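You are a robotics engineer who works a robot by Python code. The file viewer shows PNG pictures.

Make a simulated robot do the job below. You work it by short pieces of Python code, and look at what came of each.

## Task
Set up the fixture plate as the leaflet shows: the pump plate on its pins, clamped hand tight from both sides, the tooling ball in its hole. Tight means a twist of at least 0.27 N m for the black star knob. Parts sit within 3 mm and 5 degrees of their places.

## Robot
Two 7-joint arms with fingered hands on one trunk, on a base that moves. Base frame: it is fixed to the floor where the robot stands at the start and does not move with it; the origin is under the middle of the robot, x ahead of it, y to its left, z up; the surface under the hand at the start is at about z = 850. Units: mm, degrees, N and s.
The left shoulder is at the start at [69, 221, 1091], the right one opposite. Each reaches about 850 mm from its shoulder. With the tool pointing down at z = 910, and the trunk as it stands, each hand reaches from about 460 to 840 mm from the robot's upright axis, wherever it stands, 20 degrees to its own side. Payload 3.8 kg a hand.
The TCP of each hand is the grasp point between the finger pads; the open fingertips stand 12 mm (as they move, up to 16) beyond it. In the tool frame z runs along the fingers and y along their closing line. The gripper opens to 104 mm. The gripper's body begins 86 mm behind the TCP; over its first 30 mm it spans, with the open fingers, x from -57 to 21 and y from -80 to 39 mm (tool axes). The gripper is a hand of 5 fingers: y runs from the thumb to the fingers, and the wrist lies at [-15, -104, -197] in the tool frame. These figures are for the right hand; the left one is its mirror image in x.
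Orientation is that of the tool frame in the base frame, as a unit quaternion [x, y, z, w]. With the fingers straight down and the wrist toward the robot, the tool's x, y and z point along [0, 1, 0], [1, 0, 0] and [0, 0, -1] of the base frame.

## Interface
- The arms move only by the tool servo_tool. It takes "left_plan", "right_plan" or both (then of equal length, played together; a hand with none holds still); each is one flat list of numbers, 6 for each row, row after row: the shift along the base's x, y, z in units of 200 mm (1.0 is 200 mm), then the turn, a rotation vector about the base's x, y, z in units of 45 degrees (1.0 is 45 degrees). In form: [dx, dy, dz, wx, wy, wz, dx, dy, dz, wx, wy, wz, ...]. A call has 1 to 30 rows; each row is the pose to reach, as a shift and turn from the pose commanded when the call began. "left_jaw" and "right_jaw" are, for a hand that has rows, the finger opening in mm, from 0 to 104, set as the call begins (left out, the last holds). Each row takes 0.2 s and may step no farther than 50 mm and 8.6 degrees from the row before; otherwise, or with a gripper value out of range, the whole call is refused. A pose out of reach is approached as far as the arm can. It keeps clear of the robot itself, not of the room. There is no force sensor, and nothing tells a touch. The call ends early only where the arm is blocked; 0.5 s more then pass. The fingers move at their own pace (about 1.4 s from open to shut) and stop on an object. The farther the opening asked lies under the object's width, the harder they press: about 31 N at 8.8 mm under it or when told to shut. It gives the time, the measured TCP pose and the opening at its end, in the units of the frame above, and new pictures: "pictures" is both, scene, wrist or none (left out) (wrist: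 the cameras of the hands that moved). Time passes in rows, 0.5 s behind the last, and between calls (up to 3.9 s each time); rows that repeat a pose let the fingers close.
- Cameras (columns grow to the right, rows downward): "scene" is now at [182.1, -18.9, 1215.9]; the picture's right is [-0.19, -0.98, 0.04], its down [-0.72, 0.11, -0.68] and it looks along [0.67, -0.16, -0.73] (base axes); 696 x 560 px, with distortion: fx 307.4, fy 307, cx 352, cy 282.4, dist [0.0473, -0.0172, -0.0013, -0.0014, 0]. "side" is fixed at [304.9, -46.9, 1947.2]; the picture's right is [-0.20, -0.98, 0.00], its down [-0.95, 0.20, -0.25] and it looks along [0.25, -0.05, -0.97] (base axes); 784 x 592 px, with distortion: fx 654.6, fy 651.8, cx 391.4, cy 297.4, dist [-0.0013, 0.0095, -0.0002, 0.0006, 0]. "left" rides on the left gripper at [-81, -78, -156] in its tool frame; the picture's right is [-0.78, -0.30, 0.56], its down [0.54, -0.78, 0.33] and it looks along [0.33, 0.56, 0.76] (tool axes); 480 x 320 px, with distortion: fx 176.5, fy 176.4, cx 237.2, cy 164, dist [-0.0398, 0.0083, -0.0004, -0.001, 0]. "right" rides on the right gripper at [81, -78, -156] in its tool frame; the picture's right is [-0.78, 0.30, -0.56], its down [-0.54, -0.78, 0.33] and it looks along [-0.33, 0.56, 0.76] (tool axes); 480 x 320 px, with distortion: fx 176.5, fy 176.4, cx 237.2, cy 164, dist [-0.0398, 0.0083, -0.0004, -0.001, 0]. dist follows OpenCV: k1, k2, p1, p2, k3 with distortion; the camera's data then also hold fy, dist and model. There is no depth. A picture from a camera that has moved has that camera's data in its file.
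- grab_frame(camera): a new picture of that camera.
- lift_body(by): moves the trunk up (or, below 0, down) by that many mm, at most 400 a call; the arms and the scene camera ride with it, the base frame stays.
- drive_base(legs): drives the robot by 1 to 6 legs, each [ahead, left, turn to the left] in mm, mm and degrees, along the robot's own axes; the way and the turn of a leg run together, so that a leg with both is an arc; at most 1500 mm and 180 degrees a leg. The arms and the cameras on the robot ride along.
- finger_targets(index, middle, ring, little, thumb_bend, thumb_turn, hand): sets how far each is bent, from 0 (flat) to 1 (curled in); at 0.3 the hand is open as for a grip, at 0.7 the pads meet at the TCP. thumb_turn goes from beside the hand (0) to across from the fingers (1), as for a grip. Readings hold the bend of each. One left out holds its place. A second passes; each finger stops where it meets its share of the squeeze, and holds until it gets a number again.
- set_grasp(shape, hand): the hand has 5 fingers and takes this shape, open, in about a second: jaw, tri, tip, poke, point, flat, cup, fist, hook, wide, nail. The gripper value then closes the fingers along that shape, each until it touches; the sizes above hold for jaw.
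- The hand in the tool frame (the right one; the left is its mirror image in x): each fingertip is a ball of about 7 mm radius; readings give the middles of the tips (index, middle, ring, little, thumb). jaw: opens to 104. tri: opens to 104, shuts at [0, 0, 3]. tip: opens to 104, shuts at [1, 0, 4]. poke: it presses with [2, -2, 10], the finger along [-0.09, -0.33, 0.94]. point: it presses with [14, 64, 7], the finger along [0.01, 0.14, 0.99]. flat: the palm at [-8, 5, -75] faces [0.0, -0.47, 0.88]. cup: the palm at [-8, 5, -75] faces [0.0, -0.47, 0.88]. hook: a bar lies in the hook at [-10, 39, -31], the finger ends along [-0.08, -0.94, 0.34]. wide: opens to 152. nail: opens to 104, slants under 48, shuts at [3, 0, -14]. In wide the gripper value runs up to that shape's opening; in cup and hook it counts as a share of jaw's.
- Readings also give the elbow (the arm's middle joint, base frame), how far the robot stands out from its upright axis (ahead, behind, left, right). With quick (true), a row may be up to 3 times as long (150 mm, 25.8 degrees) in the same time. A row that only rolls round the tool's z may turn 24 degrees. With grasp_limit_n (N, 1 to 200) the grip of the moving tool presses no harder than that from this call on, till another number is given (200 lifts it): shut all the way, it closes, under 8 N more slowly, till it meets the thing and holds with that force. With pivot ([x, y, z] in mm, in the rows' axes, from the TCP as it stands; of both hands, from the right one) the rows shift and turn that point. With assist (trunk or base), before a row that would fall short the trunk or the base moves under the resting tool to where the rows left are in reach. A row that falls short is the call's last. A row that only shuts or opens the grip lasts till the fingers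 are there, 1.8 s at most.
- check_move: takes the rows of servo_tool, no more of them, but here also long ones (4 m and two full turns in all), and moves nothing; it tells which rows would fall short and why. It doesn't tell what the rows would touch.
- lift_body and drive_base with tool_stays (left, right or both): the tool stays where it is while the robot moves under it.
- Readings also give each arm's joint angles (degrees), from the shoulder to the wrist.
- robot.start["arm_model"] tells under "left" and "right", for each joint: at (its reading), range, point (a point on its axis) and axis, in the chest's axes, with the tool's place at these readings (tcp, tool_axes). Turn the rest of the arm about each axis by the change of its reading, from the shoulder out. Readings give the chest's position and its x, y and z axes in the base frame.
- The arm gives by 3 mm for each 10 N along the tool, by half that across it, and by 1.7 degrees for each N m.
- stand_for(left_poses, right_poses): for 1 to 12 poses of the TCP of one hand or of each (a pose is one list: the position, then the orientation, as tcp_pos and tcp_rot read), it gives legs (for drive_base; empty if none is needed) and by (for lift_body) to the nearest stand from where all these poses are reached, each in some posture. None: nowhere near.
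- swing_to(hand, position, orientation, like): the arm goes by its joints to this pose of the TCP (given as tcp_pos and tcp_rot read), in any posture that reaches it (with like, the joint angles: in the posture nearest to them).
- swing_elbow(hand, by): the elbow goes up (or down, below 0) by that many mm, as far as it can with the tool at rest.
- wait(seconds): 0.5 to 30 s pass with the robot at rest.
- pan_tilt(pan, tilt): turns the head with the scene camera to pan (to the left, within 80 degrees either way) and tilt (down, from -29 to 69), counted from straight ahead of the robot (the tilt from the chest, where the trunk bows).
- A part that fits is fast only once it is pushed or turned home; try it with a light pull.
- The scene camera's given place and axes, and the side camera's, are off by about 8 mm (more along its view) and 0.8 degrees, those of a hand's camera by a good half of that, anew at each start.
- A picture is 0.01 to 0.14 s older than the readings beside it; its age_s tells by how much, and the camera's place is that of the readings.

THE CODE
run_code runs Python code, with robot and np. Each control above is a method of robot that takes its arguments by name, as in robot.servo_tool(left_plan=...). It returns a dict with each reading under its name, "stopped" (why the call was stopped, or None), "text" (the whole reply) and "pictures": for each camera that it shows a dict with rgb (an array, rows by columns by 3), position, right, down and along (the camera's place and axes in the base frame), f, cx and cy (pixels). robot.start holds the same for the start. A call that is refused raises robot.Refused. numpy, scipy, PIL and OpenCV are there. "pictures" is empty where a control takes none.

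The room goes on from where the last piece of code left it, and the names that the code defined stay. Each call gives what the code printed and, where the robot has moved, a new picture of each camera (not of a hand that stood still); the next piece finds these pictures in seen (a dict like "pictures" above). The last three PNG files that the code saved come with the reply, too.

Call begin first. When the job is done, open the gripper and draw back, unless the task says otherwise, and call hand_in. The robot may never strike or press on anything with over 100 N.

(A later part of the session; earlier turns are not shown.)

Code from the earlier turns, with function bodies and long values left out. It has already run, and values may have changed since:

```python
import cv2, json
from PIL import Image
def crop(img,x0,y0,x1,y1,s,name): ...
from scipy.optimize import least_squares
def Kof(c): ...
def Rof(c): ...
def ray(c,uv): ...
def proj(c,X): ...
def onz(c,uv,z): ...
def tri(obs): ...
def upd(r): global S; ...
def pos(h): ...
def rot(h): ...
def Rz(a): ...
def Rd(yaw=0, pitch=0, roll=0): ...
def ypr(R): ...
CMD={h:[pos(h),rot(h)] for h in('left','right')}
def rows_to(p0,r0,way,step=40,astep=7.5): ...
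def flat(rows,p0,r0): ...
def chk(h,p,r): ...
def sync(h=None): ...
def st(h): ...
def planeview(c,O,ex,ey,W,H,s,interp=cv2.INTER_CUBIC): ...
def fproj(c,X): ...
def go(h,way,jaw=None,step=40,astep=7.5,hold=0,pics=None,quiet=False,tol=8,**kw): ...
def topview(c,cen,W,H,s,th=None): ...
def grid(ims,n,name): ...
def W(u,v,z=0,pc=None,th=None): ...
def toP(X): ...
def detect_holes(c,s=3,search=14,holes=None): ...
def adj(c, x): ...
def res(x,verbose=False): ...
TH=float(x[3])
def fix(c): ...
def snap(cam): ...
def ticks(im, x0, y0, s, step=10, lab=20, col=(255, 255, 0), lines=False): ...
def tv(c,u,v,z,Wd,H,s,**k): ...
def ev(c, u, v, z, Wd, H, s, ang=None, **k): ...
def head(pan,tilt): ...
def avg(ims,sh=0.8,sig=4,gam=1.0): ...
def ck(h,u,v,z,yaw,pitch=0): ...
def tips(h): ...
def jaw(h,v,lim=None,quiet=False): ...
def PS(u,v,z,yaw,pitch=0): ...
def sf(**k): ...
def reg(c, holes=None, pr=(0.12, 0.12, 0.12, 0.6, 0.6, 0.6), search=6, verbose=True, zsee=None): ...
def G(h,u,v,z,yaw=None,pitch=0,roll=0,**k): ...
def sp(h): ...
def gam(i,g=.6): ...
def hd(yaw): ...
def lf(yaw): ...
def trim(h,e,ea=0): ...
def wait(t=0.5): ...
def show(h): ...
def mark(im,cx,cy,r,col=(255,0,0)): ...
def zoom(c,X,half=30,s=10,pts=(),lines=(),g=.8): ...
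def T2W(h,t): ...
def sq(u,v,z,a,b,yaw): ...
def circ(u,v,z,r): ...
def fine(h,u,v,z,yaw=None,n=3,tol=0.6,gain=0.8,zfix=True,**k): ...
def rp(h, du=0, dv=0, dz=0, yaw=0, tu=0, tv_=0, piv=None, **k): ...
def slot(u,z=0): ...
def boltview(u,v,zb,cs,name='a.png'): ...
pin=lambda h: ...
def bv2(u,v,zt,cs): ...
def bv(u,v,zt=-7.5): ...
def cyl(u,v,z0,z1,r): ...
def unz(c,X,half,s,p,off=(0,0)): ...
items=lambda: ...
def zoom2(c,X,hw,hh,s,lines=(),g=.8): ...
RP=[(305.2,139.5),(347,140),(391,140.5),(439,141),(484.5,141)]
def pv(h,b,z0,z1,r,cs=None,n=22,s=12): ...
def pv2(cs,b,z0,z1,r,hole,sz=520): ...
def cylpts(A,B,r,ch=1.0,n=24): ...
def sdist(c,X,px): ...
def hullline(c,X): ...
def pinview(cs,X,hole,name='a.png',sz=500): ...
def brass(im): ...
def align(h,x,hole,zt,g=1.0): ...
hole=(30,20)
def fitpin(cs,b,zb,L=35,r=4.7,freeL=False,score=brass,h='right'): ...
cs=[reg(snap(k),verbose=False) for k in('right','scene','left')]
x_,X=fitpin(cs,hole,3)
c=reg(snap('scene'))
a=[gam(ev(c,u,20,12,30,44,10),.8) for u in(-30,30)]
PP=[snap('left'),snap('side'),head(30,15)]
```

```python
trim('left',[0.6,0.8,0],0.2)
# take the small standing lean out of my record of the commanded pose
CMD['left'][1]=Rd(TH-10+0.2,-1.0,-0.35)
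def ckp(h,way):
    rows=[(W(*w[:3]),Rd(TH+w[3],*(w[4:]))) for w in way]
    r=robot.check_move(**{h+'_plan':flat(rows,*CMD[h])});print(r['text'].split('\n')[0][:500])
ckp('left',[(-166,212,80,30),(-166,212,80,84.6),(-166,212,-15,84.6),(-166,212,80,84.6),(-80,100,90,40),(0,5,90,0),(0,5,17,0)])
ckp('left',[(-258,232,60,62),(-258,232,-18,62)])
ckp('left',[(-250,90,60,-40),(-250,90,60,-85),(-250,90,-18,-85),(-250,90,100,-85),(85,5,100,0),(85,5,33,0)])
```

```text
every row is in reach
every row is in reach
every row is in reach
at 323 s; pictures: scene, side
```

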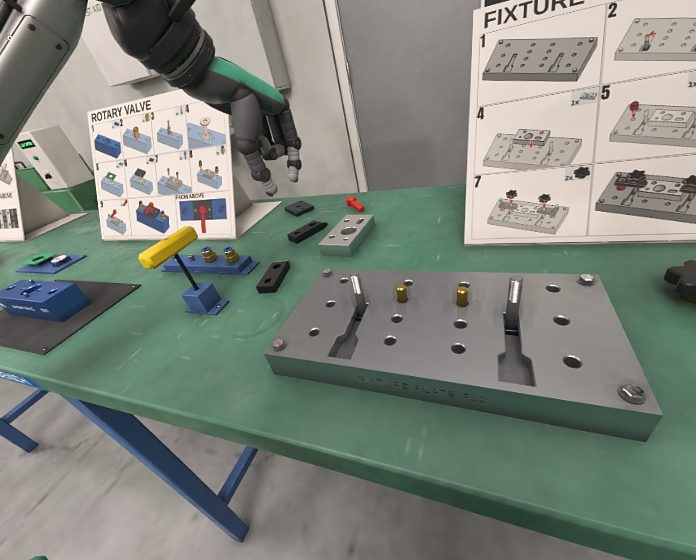

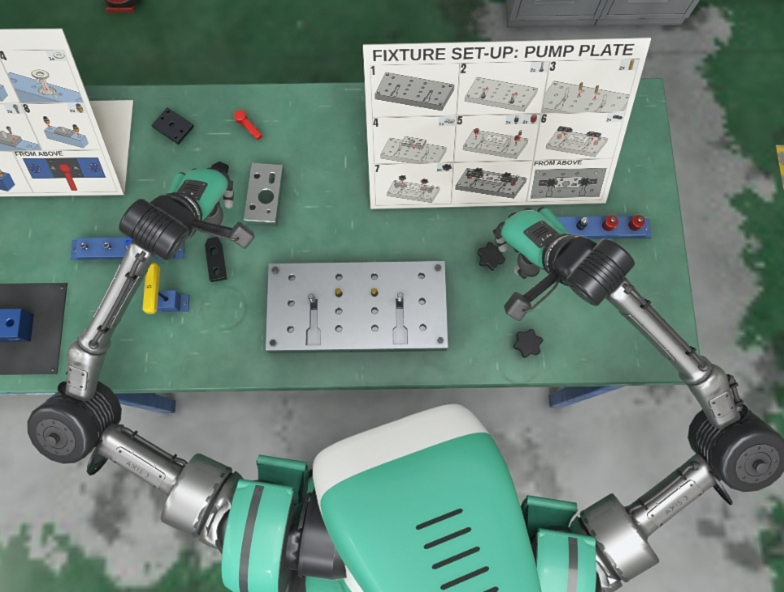

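```python
upd(robot.set_grasp(shape='tri',hand='left'));jaw('left',76)
G('left',-180,190,110,30)
G('left',-165.7,212,100,60)
G('left',-165.7,212,80,84.6)
G('left',-165.7,212,30,84.6,step=15,hold=1)
def pump(u,v,z,yaw):
    # yaw 0: as it lies on the fixture
    def T(q): q=Rz(yaw).apply(np.c_[np.atleast_2d(q),np.zeros(len(np.atleast_2d(q)))]);return q[:,:2]+[u,v]
    return [sq(u,v,z,110,56,yaw)]+[circ(*T(q)[0],z,r) for q,r in(((-30,15),6),((30,15),6),((-8,-6),15))]
cs=[snap('left'),snap('scene')]
grid([zoom(c,W(-165.7,212,-10),n,s,[(T2W('left',tips('left')[i]),7) for i in(0,1,4)],pump(-165.7,212.1,-10,84.6)) for c,n,s in zip(cs,(55,55),(6,6))],2,'a.png')
```

```text
tri 76 -> 73.1 [[-9.0, 44.4, 3.4], [9.0, 45.5, 3.4], [25.1, -6.8, -54.1], [36.2, -8.0, -61.2], [0.4, -45.4, 3.1]] [0.41, 0.41, 0.95, 0.96, 0.43, 0.99] {} None
left uvz [-180.63  188.96  110.78] ypr [29.83 -0.04  0.25] err [-0.63 -1.04  0.78] [-0.17 -0.04  0.25] open 74.7 elbow [-332. -125.  149.] q [ 132   54  -78   88   64 -105   63]
left uvz [-167.02  210.83  100.58] ypr [59.86 -0.08  0.21] err [-1.32 -1.17  0.58] [-0.14 -0.08  0.21] open 74.7 elbow [-271.  -89.  169.] q [ 132   41  -84   73   59 -116   87]
left uvz [-165.74  211.58   80.78] ypr [84.51  0.08  0.24] err [-0.04 -0.42  0.78] [-0.09  0.08  0.24] open 74.7 elbow [-228.  -89.  214.] q [ 142   30 -111   59   79 -116  109]
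left uvz [-166.63  210.91   30.98] ypr [84.4   0.08  0.24] err [-0.93 -1.09  0.98] [-0.2   0.08  0.24] open 74.7 elbow [-241.  -89.  201.] q [ 142   33 -117   66   83 -110  115]
at 331 s; pictures: scene, left, side, a.png
```

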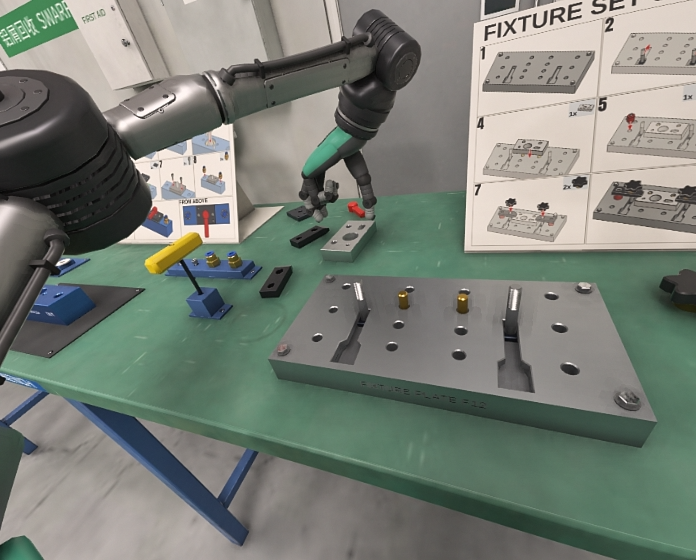

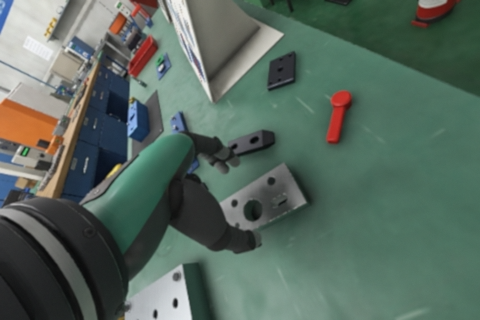

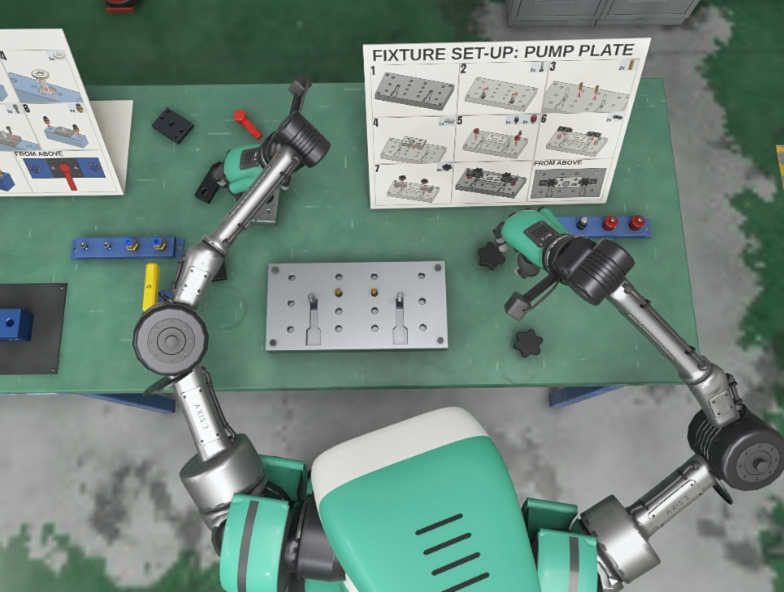

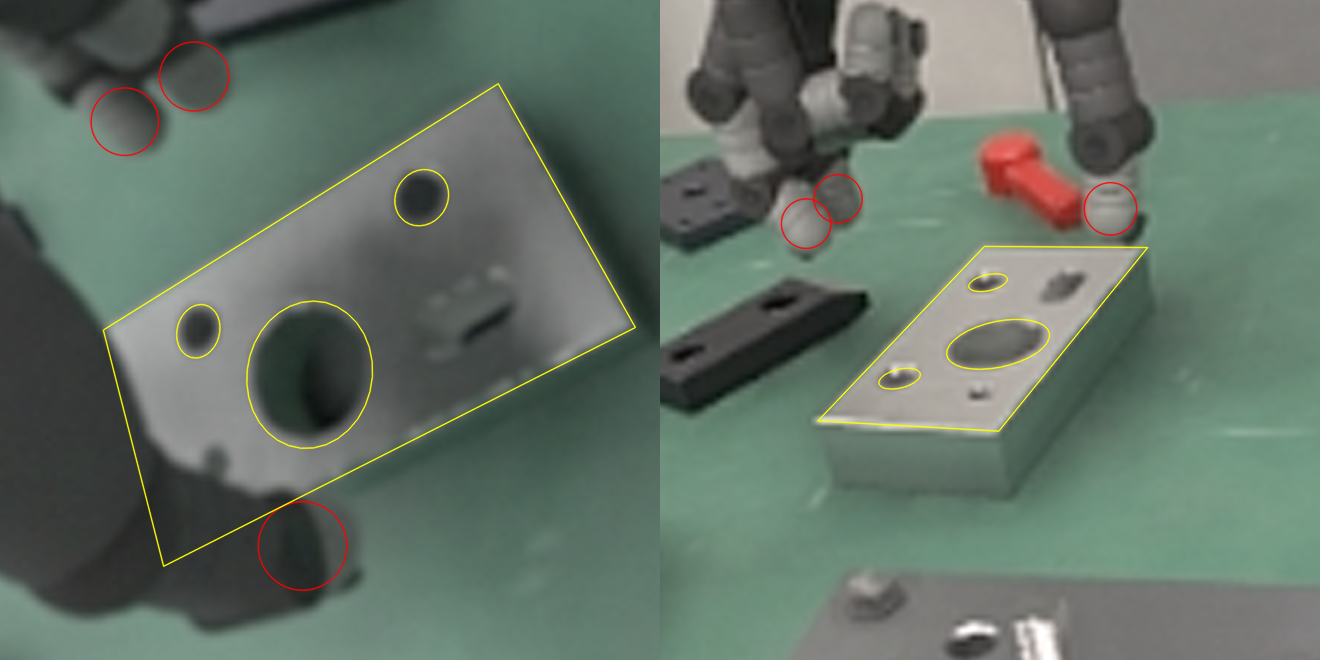

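```python
trim('left',[-0.7,-0.9,0.8],-0.15)
G('left',-165.7,212,-15.3,84.6,step=8,hold=1)
jaw('left',0,lim=8);jaw('left',0,lim=30)
def ppv(u,v,z,yaw,cs=None,n=55,s=6):
    cs=cs or [snap('left'),snap('scene')]
    return [zoom(c,W(u,v,z),n,s,[],pump(u,v,z,yaw)) for c in cs]
ims=ppv(-165.7,212.1,-10,84.6,n=50,s=5)
rp('left',0,0,10,step=2.5,hold=2);show('left')
ims+=ppv(-165.7,212.1,0,84.6,n=50,s=5)
grid(ims,2,'a.png')
```

```text
left uvz [-165.84  211.06  -15.82] ypr [84.4   0.08  0.24] err [-0.14 -0.94 -0.52] [-0.2   0.08  0.24] open 74.7 elbow [-247.  -87.  183.] q [ 138   35 -116   70   82 -108  119]
tri 0 -> 50.5 [[-8.5, 33.0, 4.2], [9.0, 32.9, 4.4], [24.1, -7.3, -60.5], [36.5, -7.9, -67.0], [0.2, -34.4, 3.1]] [0.5, 0.5, 0.99, 1.0, 0.51, 1.0] {} None
tri 0 -> 45.0 [[-7.9, 33.0, 4.6], [8.4, 32.0, 3.5], [24.6, -5.4, -64.0], [36.9, -5.9, -70.4], [-1.0, -32.8, 2.6]] [0.5, 0.51, 1.0, 1.0, 0.55, 1.0] {} None
left uvz [-166.    212.45   -5.02] ypr [84.4   0.08  0.24] err [-0.3   0.45  0.28] [-0.2   0.08  0.24] open 43.6 elbow [-242.  -85.  189.] q [ 140   34 -118   69   83 -108  118]
    tri open 43.6 I [-7.9 33.   4.6] M [ 8.4 32.   3.5] T [ -1.  -32.8   2.6] [0.5, 0.51, 1.0, 1.0, 0.55, 1.0]
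at 336 s; pictures: scene, left, side, a.png
```

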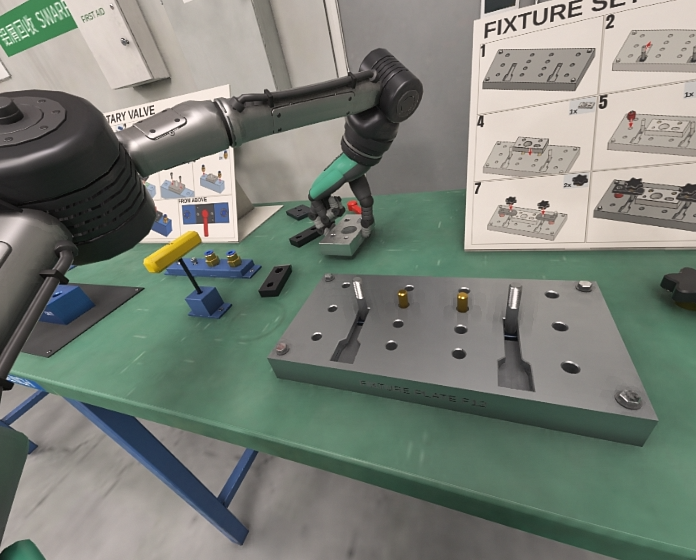

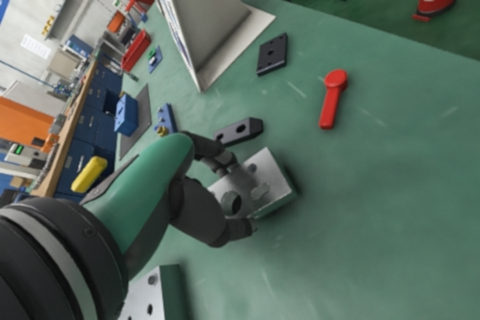

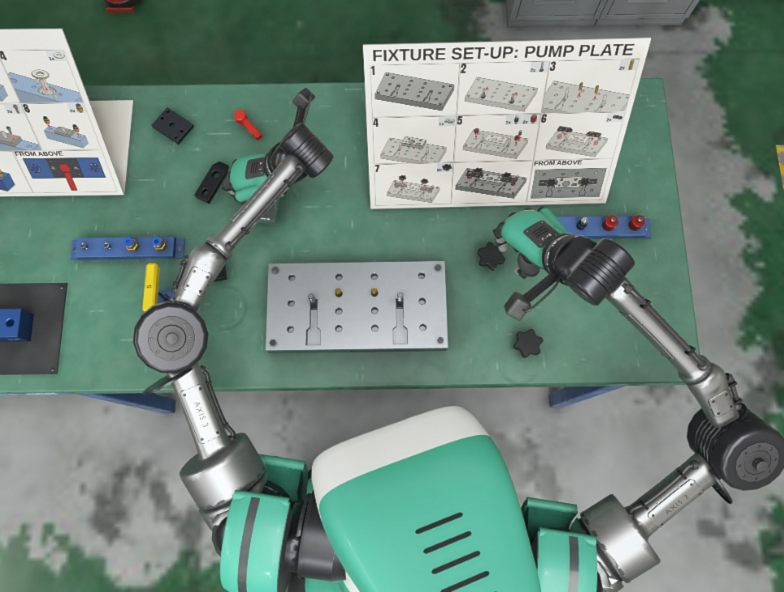

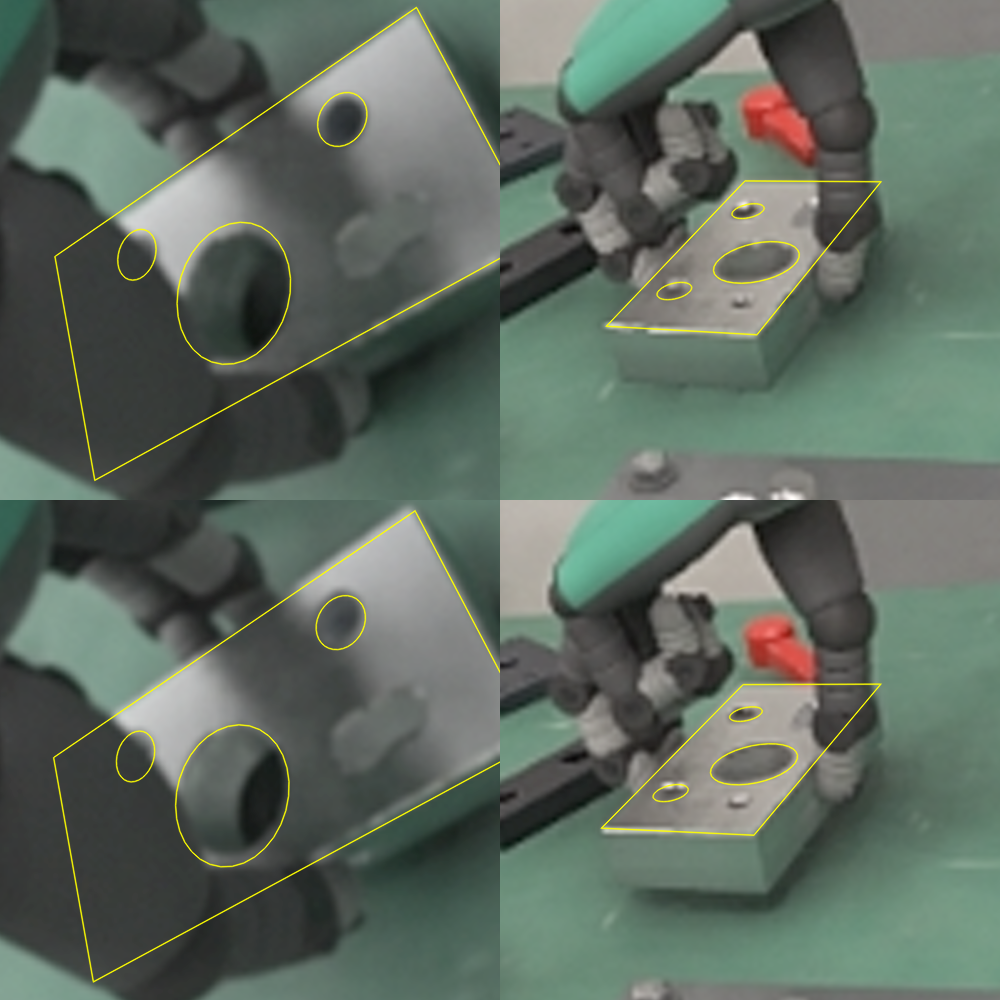

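```python
G('left',-165.7,212,90,84.6,step=15)
upd(robot.pan_tilt(pan=20,tilt=20))
G('left',-130,130,90,45,step=20,astep=5)
G('left',0,5,90,0,step=20,astep=5)
G('left',0,5,45,0,step=8,hold=1);show('left')
G('right',215,75,70,55)
cs=[reg(snap(k)) for k in('left','scene','right')]
def ppl(u,v,z,yaw): return pump(u,v,z,yaw)+[sq(u,v,z-22,110,56,yaw)]
grid([zoom(c,W(0,5,40),n,s,[],ppl(0,5,50.3,0)) for c,n,s in zip(cs,(65,85,50),(5,4,6))],3,'a.png')
```

```text
left uvz [-167.34  212.51   89.48] ypr [84.4   0.08  0.24] err [-1.64  0.51 -0.52] [-0.2   0.08  0.24] open 43.7 elbow [-219.  -92.  225.] q [ 146   29 -116   58   84 -114  108]
left uvz [-130.88  130.31   87.88] ypr [44.92 -0.11  0.46] err [-0.88  0.31 -2.12] [-0.08 -0.11  0.46] open 43.4 elbow [-320. -153.  226.] q [ 157   50 -112  100   82 -104   94]
left uvz [-0.23  4.22 89.78] ypr [0.31 0.13 0.34] err [-0.23 -0.78 -0.22] [0.31 0.13 0.34] open 43.2 elbow [-328. -154.  213.] q [154  52 -93 125  91 -95  80]
left uvz [ 0.31  4.62 44.08] ypr [0.38 0.06 0.25] err [ 0.31 -0.38 -0.92] [0.38 0.06 0.25] open 42.8 elbow [-333. -152.  201.] q [149  54 -95 130  86 -92  84]
    tri open 42.8 I [-8.2 32.1  3.6] M [ 9.4 31.8  4.1] T [ -0.1 -31.9   3.3] [0.5, 0.51, 1.0, 1.0, 0.55, 1.0]
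right uvz [214.7   75.61  69.78] ypr [55.22  0.09 -0.21] err [-0.3   0.61 -0.22] [ 0.22  0.09 -0.21] open 28.6 elbow [ 497. -209.  131.] q [123  40 -73  91 106 -77 -10]
reg left 6 rms 0.11 plate seen off by [ 0.09 -1.09] cam shift [ 0.84 -0.34  0.32]
reg scene 10 rms 0.03 plate seen off by [ 0.02 -0.01] cam shift [ 0.49  0.25 -0.33]
reg right 7 rms 0.09 plate seen off by [0.71 0.03] cam shift [-0.19  0.14 -0.15]
at 347 s; pictures: scene, right, left, side
```

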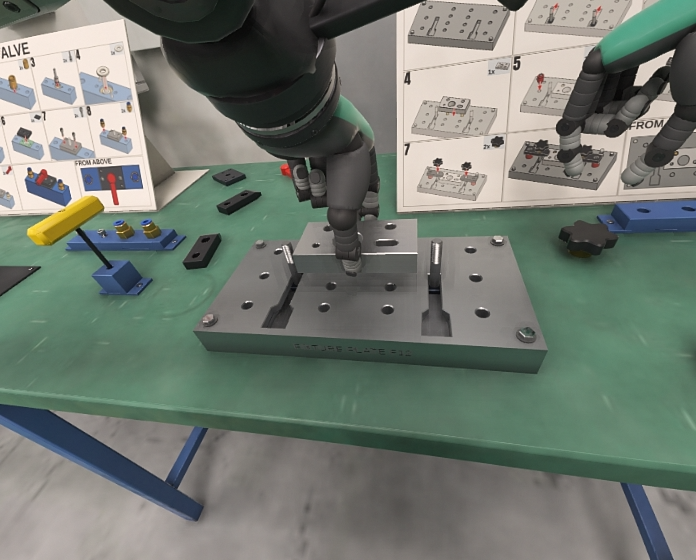

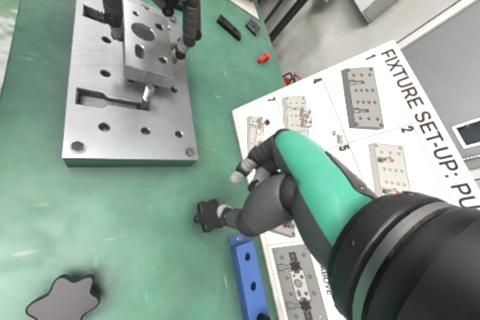

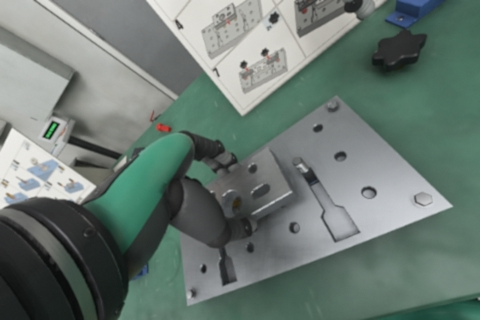

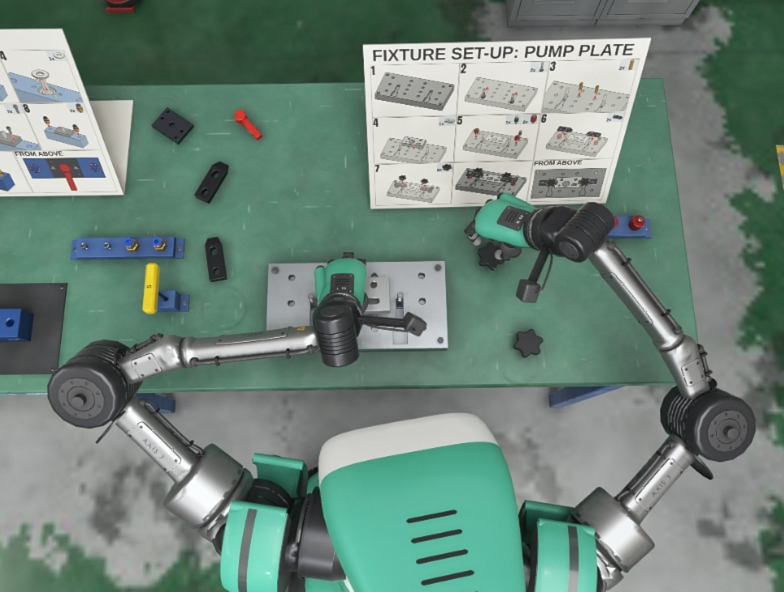

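```python
def grid(ims,n,name):
    h=max(i.shape[0] for i in ims);w=max(i.shape[1] for i in ims)
    G_=np.zeros((h*((len(ims)+n-1)//n),w*n,3),np.uint8)
    for k,i in enumerate(ims): G_[k//n*h:k//n*h+i.shape[0],k%n*w:k%n*w+i.shape[1]]=i
    if G_.shape[1]>1900: G_=cv2.resize(G_,None,fx=1900/G_.shape[1],fy=1900/G_.shape[1],interpolation=cv2.INTER_AREA);print('picture scaled')
    Image.fromarray(G_).save(name)
Image.fromarray(zoom2(cs[1],W(0,5,40),75,38,10,ppl(0,5,50,0))).save('a.png')
grid([zoom(c,W(10,5,40),n,s,[],ppl(0,5,50,0)) for c,n,s in zip([cs[0],cs[2]],(55,50),(7,8))],2,'b.png')
```

```text
at 347 s; pictures: a.png, b.png
```

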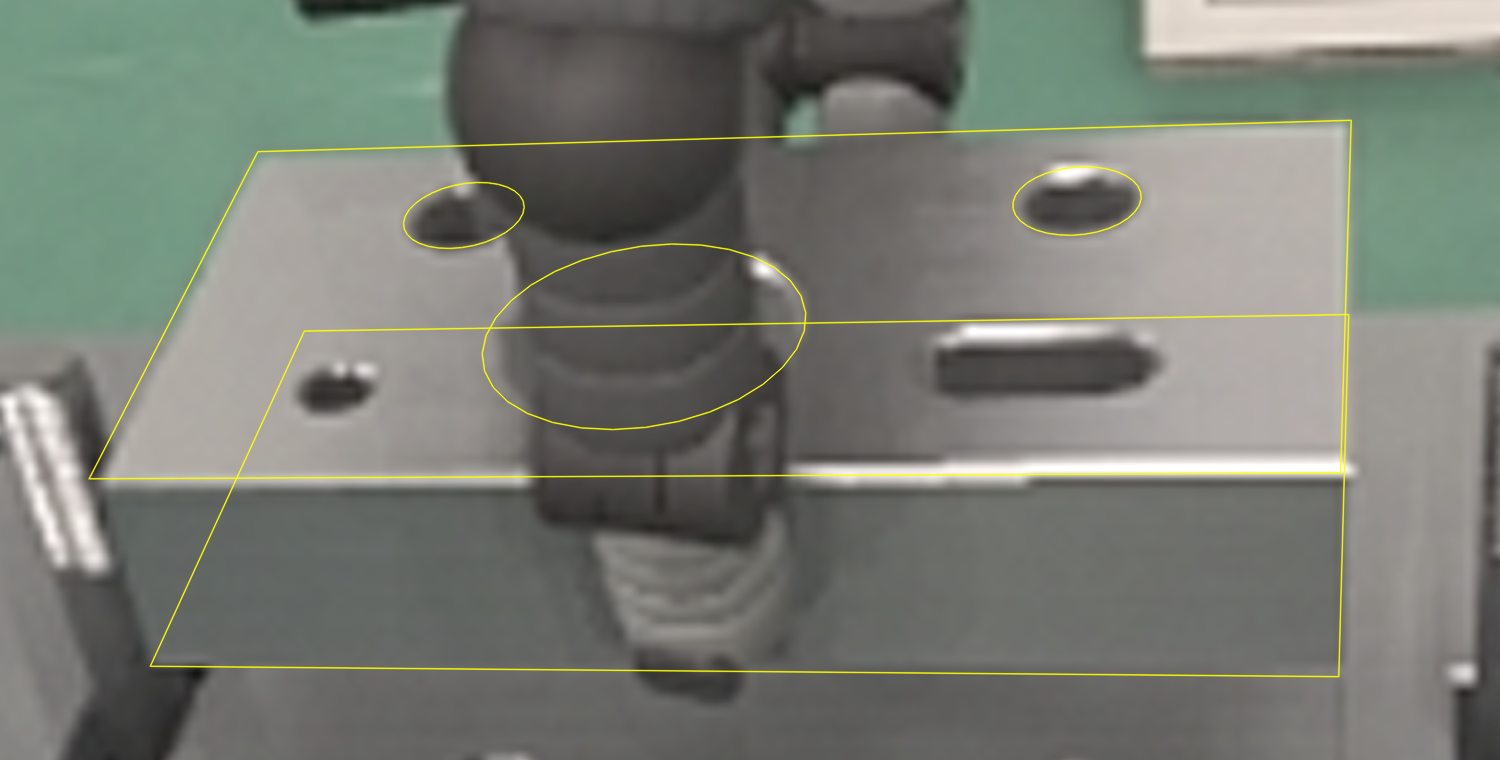

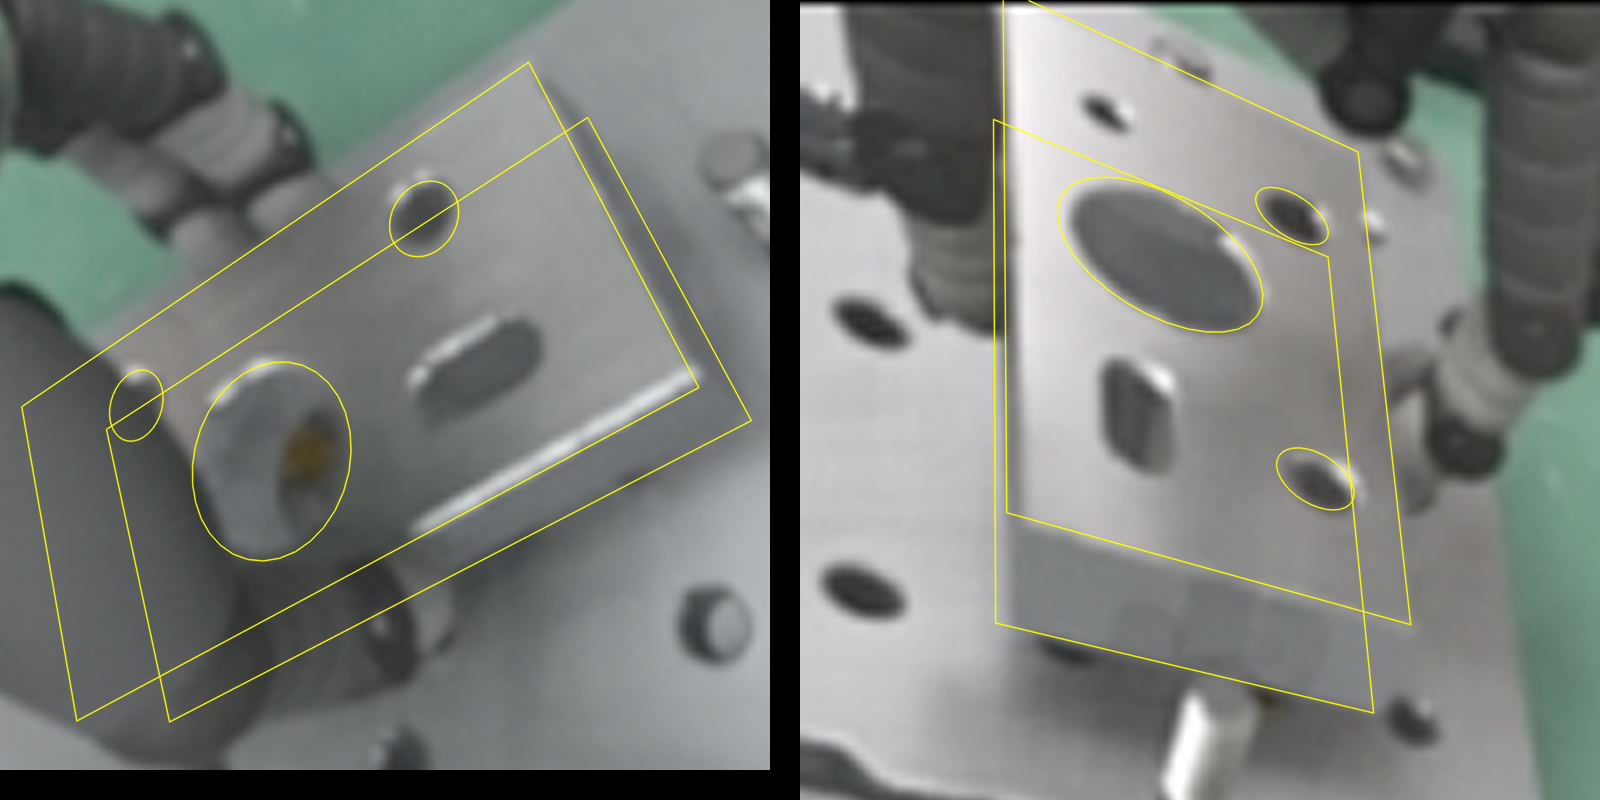

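```python
rp('left',-0.3,-0.8,-7,yaw=-0.4,step=3,hold=1)
ims=[];z=43
for dz in(0,-4,-4,-5):
    if dz: rp('left',0,0,dz,step=1.3,hold=1)
    z+=dz;show('left');c=reg(snap('scene'),verbose=False);ims.append(zoom2(c,W(0,5,z-10),72,36,6,ppl(0,5,z-0.5,0)))
grid(ims,2,'a.png')
```

```text
left uvz [-0.03  4.25 37.58] ypr [-0.1   0.06  0.25] err [ 0.27  0.05 -0.42] [0.3  0.06 0.25] open 42.8 elbow [-338. -147.  194.] q [149  55 -95 131  85 -92  84]
    tri open 42.8 I [-8.2 32.1  3.6] M [ 9.4 31.8  4.1] T [ -0.1 -31.9   3.3] [0.5, 0.51, 1.0, 1.0, 0.55, 1.0]
left uvz [-0.53  4.77 34.28] ypr [-0.1   0.06  0.25] err [-0.23  0.57  0.28] [0.3  0.06 0.25] open 42.6 elbow [-339. -151.  190.] q [148  55 -96 131  84 -91  84]
    tri open 42.6 I [-8.2 32.1  3.6] M [ 9.4 31.8  4.1] T [ -0.1 -31.9   3.3] [0.5, 0.51, 1.0, 1.0, 0.55, 1.0]
left uvz [ 0.67  3.77 29.48] ypr [-0.1   0.06  0.25] err [ 0.97 -0.43 -0.52] [0.3  0.06 0.25] open 42.4 elbow [-335. -146.  186.] q [148  55 -96 132  84 -91  84]
    tri open 42.4 I [-9.6 32.5  4. ] M [ 7.3 33.7  4.1] T [  0.9 -32.8   2.9] [0.51, 0.5, 1.0, 1.0, 0.57, 1.0]
left uvz [ 0.79  5.83 23.78] ypr [-0.1   0.06  0.25] err [ 1.09  1.63 -1.22] [0.3  0.06 0.25] open 42.4 elbow [-337. -144.  187.] q [147  55 -96 132  83 -91  84]
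    tri open 42.4 I [-9.1 31.9  4. ] M [ 9.2 32.   3.7] T [ -1.9 -32.1   2.8] [0.51, 0.51, 1.0, 1.0, 0.55, 0.99]
at 352 s; pictures: scene, left, side, a.png
```

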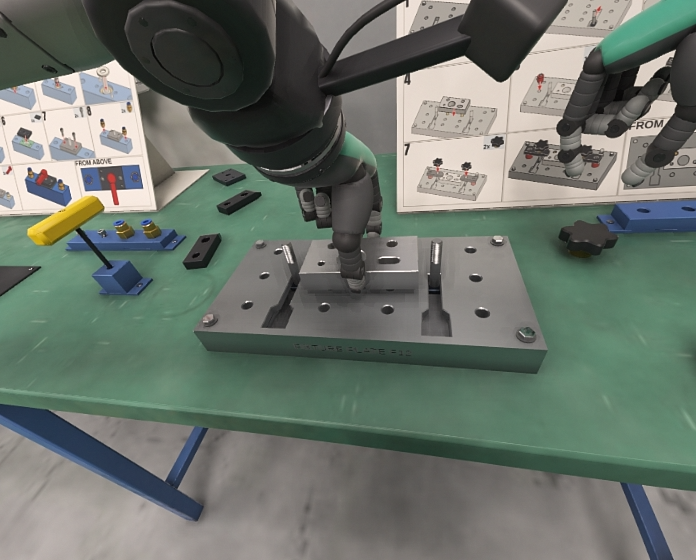

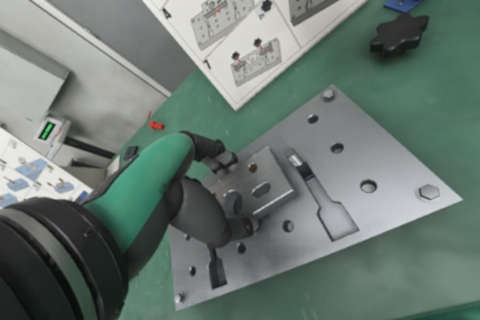

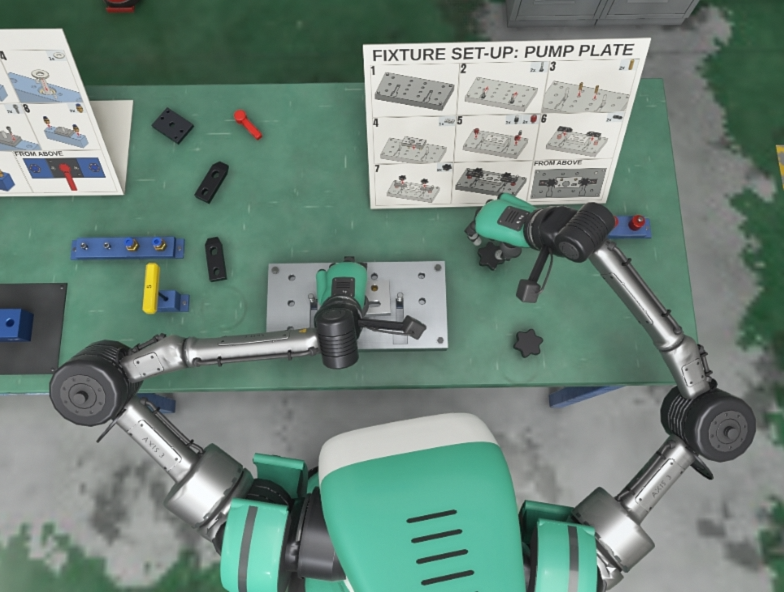

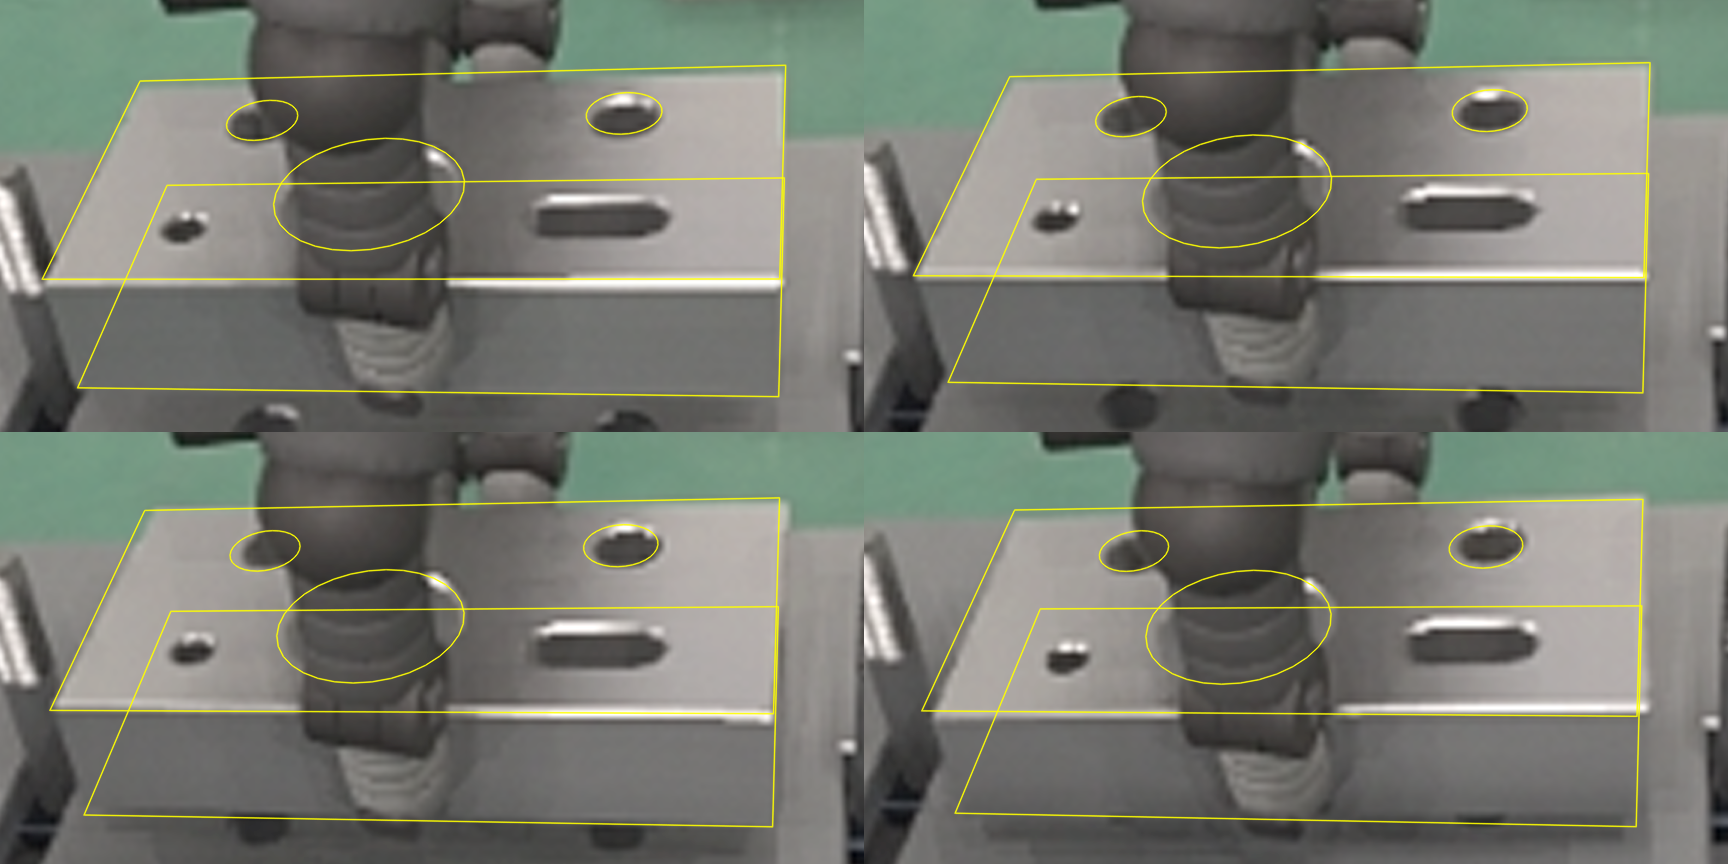

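```python
rp('left',-0.6,-0.3,-4,step=1.3,hold=1);show('left')
rp('left',0,0,-3.8,step=1.3,hold=1);show('left')
c=reg(snap('scene'),verbose=False);ims=[zoom2(c,W(0,5,12),72,36,6,ppl(0,5,22,0))]
jaw('left',76);wait(0.5)
rp('left',0,0,80,step=12)
G('left',-120,50,110,-40)
c=reg(snap('scene'));ims+=[zoom2(c,W(0,5,12),72,36,6,ppl(0,5,22,0))]
grid(ims,2,'a.png')
```

```text
left uvz [-1.7   3.94 19.28] ypr [-0.1   0.06  0.25] err [-0.8   0.04 -1.72] [0.3  0.06 0.25] open 42.0 elbow [-340. -150.  186.] q [147  56 -96 133  82 -90  85]
    tri open 42.0 I [-9.1 31.9  4. ] M [ 9.2 32.   3.7] T [  1.1 -31.6   3. ] [0.51, 0.51, 1.0, 1.0, 0.55, 1.0]
left uvz [-0.24  3.2  16.68] ypr [-0.1   0.06  0.25] err [ 0.66 -0.7  -0.52] [0.3  0.06 0.25] open 42.0 elbow [-339. -145.  183.] q [147  56 -97 133  82 -90  85]
    tri open 42.0 I [-9.1 31.9  4. ] M [ 9.2 32.   3.7] T [  1.1 -31.6   3. ] [0.51, 0.51, 1.0, 1.0, 0.55, 1.0]
tri 76 -> 76.7 [[-8.9, 44.5, 3.8], [8.3, 44.4, 3.6], [25.4, -6.4, -55.6], [37.3, -8.1, -62.7], [0.3, -45.4, 4.1]] [0.4, 0.41, 0.96, 0.97, 0.41, 0.99] {} None
left uvz [-0.11  3.63 95.98] ypr [-0.1   0.06  0.25] err [ 0.79 -0.27 -1.22] [0.3  0.06 0.25] open 76.7 elbow [-329. -154.  214.] q [153  52 -91 124  91 -96  79]
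left uvz [-120.29   49.38  109.68] ypr [-40.02   0.25   0.03] err [-0.29 -0.62 -0.32] [-0.02  0.25  0.03] open 76.7 elbow [-404. -219.  139.] q [145  76 -86 113 106 -82  10]
reg scene 10 rms 0.04 plate seen off by [ 0.09 -0.14] cam shift [0.26 0.34 0.01]
at 361 s; pictures: scene, left, side, a.png
```

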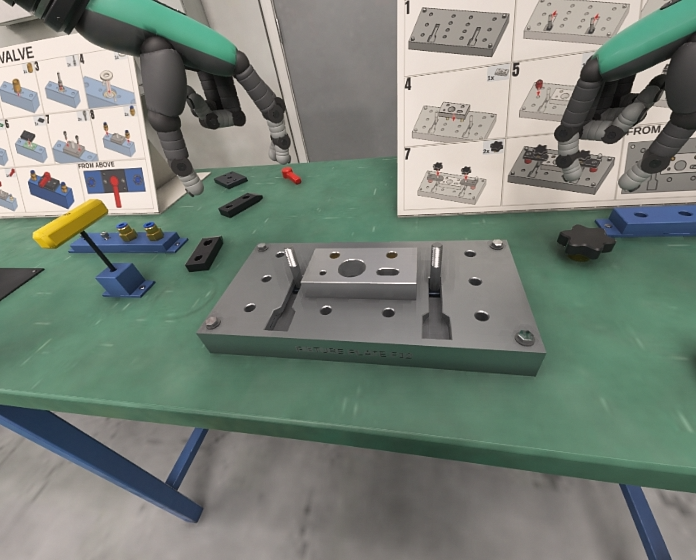

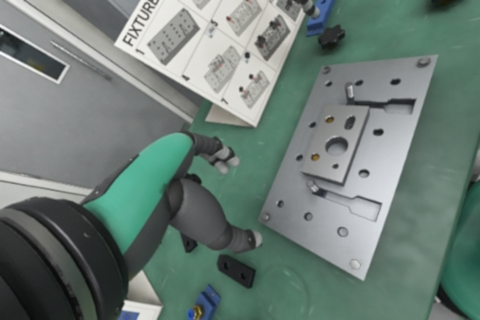

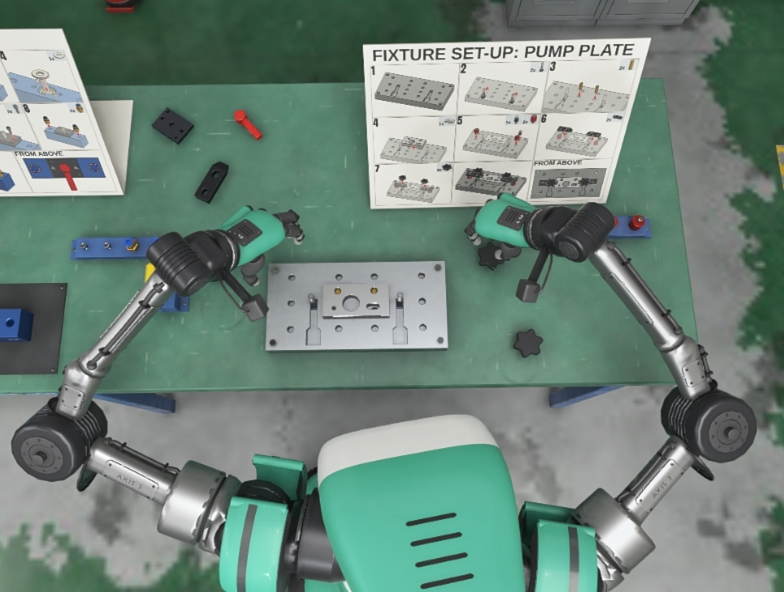

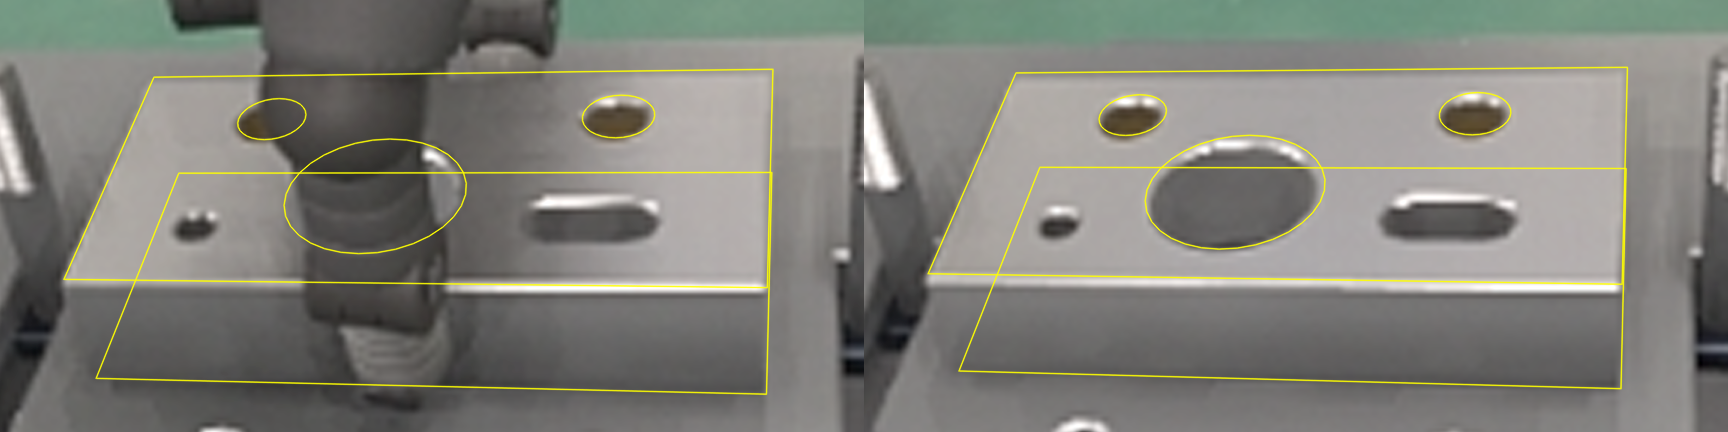

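```python
G('left',-230,110,130,-20)
G('right',300,60,110,25)
upd(robot.set_grasp(shape='tri',hand='right'));jaw('right',42)
upd(robot.pan_tilt(pan=-8,tilt=15))
b=np.array(RP[3]);p=b-0.7*hd(15)
G('right',*p,60,15,step=25)
c0=snap('right')
G('right',*p,6,15,step=8,hold=1)
def tv3(h,b,z0,z1,r,cs=None,n=26,s=10):
    cs=cs or [snap(h),snap('scene')]
    tp=[(T2W(h,tips(h)[i]),7) for i in(0,1,4)]
    return [zoom(c,W(*b,(z0+z1)/2),n,s,tp,cyl(*b,z0,z1,r)) for c in cs]
grid(tv3('right',b,-12,10,11,[c0,snap('right'),snap('scene')]),3,'a.png');show('right')
```

```text
left uvz [-229.65  111.2   128.88] ypr [-19.8   -0.04   0.16] err [ 0.35  1.2  -1.12] [ 0.2  -0.04  0.16] open 76.7 elbow [-407. -220.  140.] q [144  78 -86  98  95 -88  12]
right uvz [299.58  60.28 110.78] ypr [24.99  0.23 -0.11] err [-0.42  0.28  0.78] [-0.01  0.23 -0.11] open 28.6 elbow [ 534. -260.  155.] q [128  52 -73  99  95 -81  16]
tri 42 -> 39.2 [[7.4, 25.6, 4.3], [-9.2, 26.8, 4.1], [-24.8, -6.9, -56.0], [-36.9, -8.0, -61.8], [0.1, -25.8, 2.9]] [0.55, 0.55, 0.95, 0.97, 0.54, 1.0] {} None
right uvz [439.7  141.06  60.98] ypr [15.07  0.32 -0.01] err [0.52 0.74 0.98] [ 0.07  0.32 -0.01] open 42.1 elbow [ 535. -256.  134.] q [122  52 -76  77  91 -75   1]
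right uvz [440.3  141.68   7.48] ypr [14.91  0.32 -0.01] err [1.11 1.36 1.48] [-0.09  0.32 -0.01] open 42.1 elbow [ 546. -267.  109.] q [116  56 -77  82  89 -70   2]
    tri open 42.1 I [ 7.7 28.3  4.1] M [-9.6 28.   3.9] T [ -0.2 -28.8   2.8] [0.54, 0.54, 0.95, 0.96, 0.54, 1.0]
at 372 s; pictures: scene, right, left, side, a.png
```

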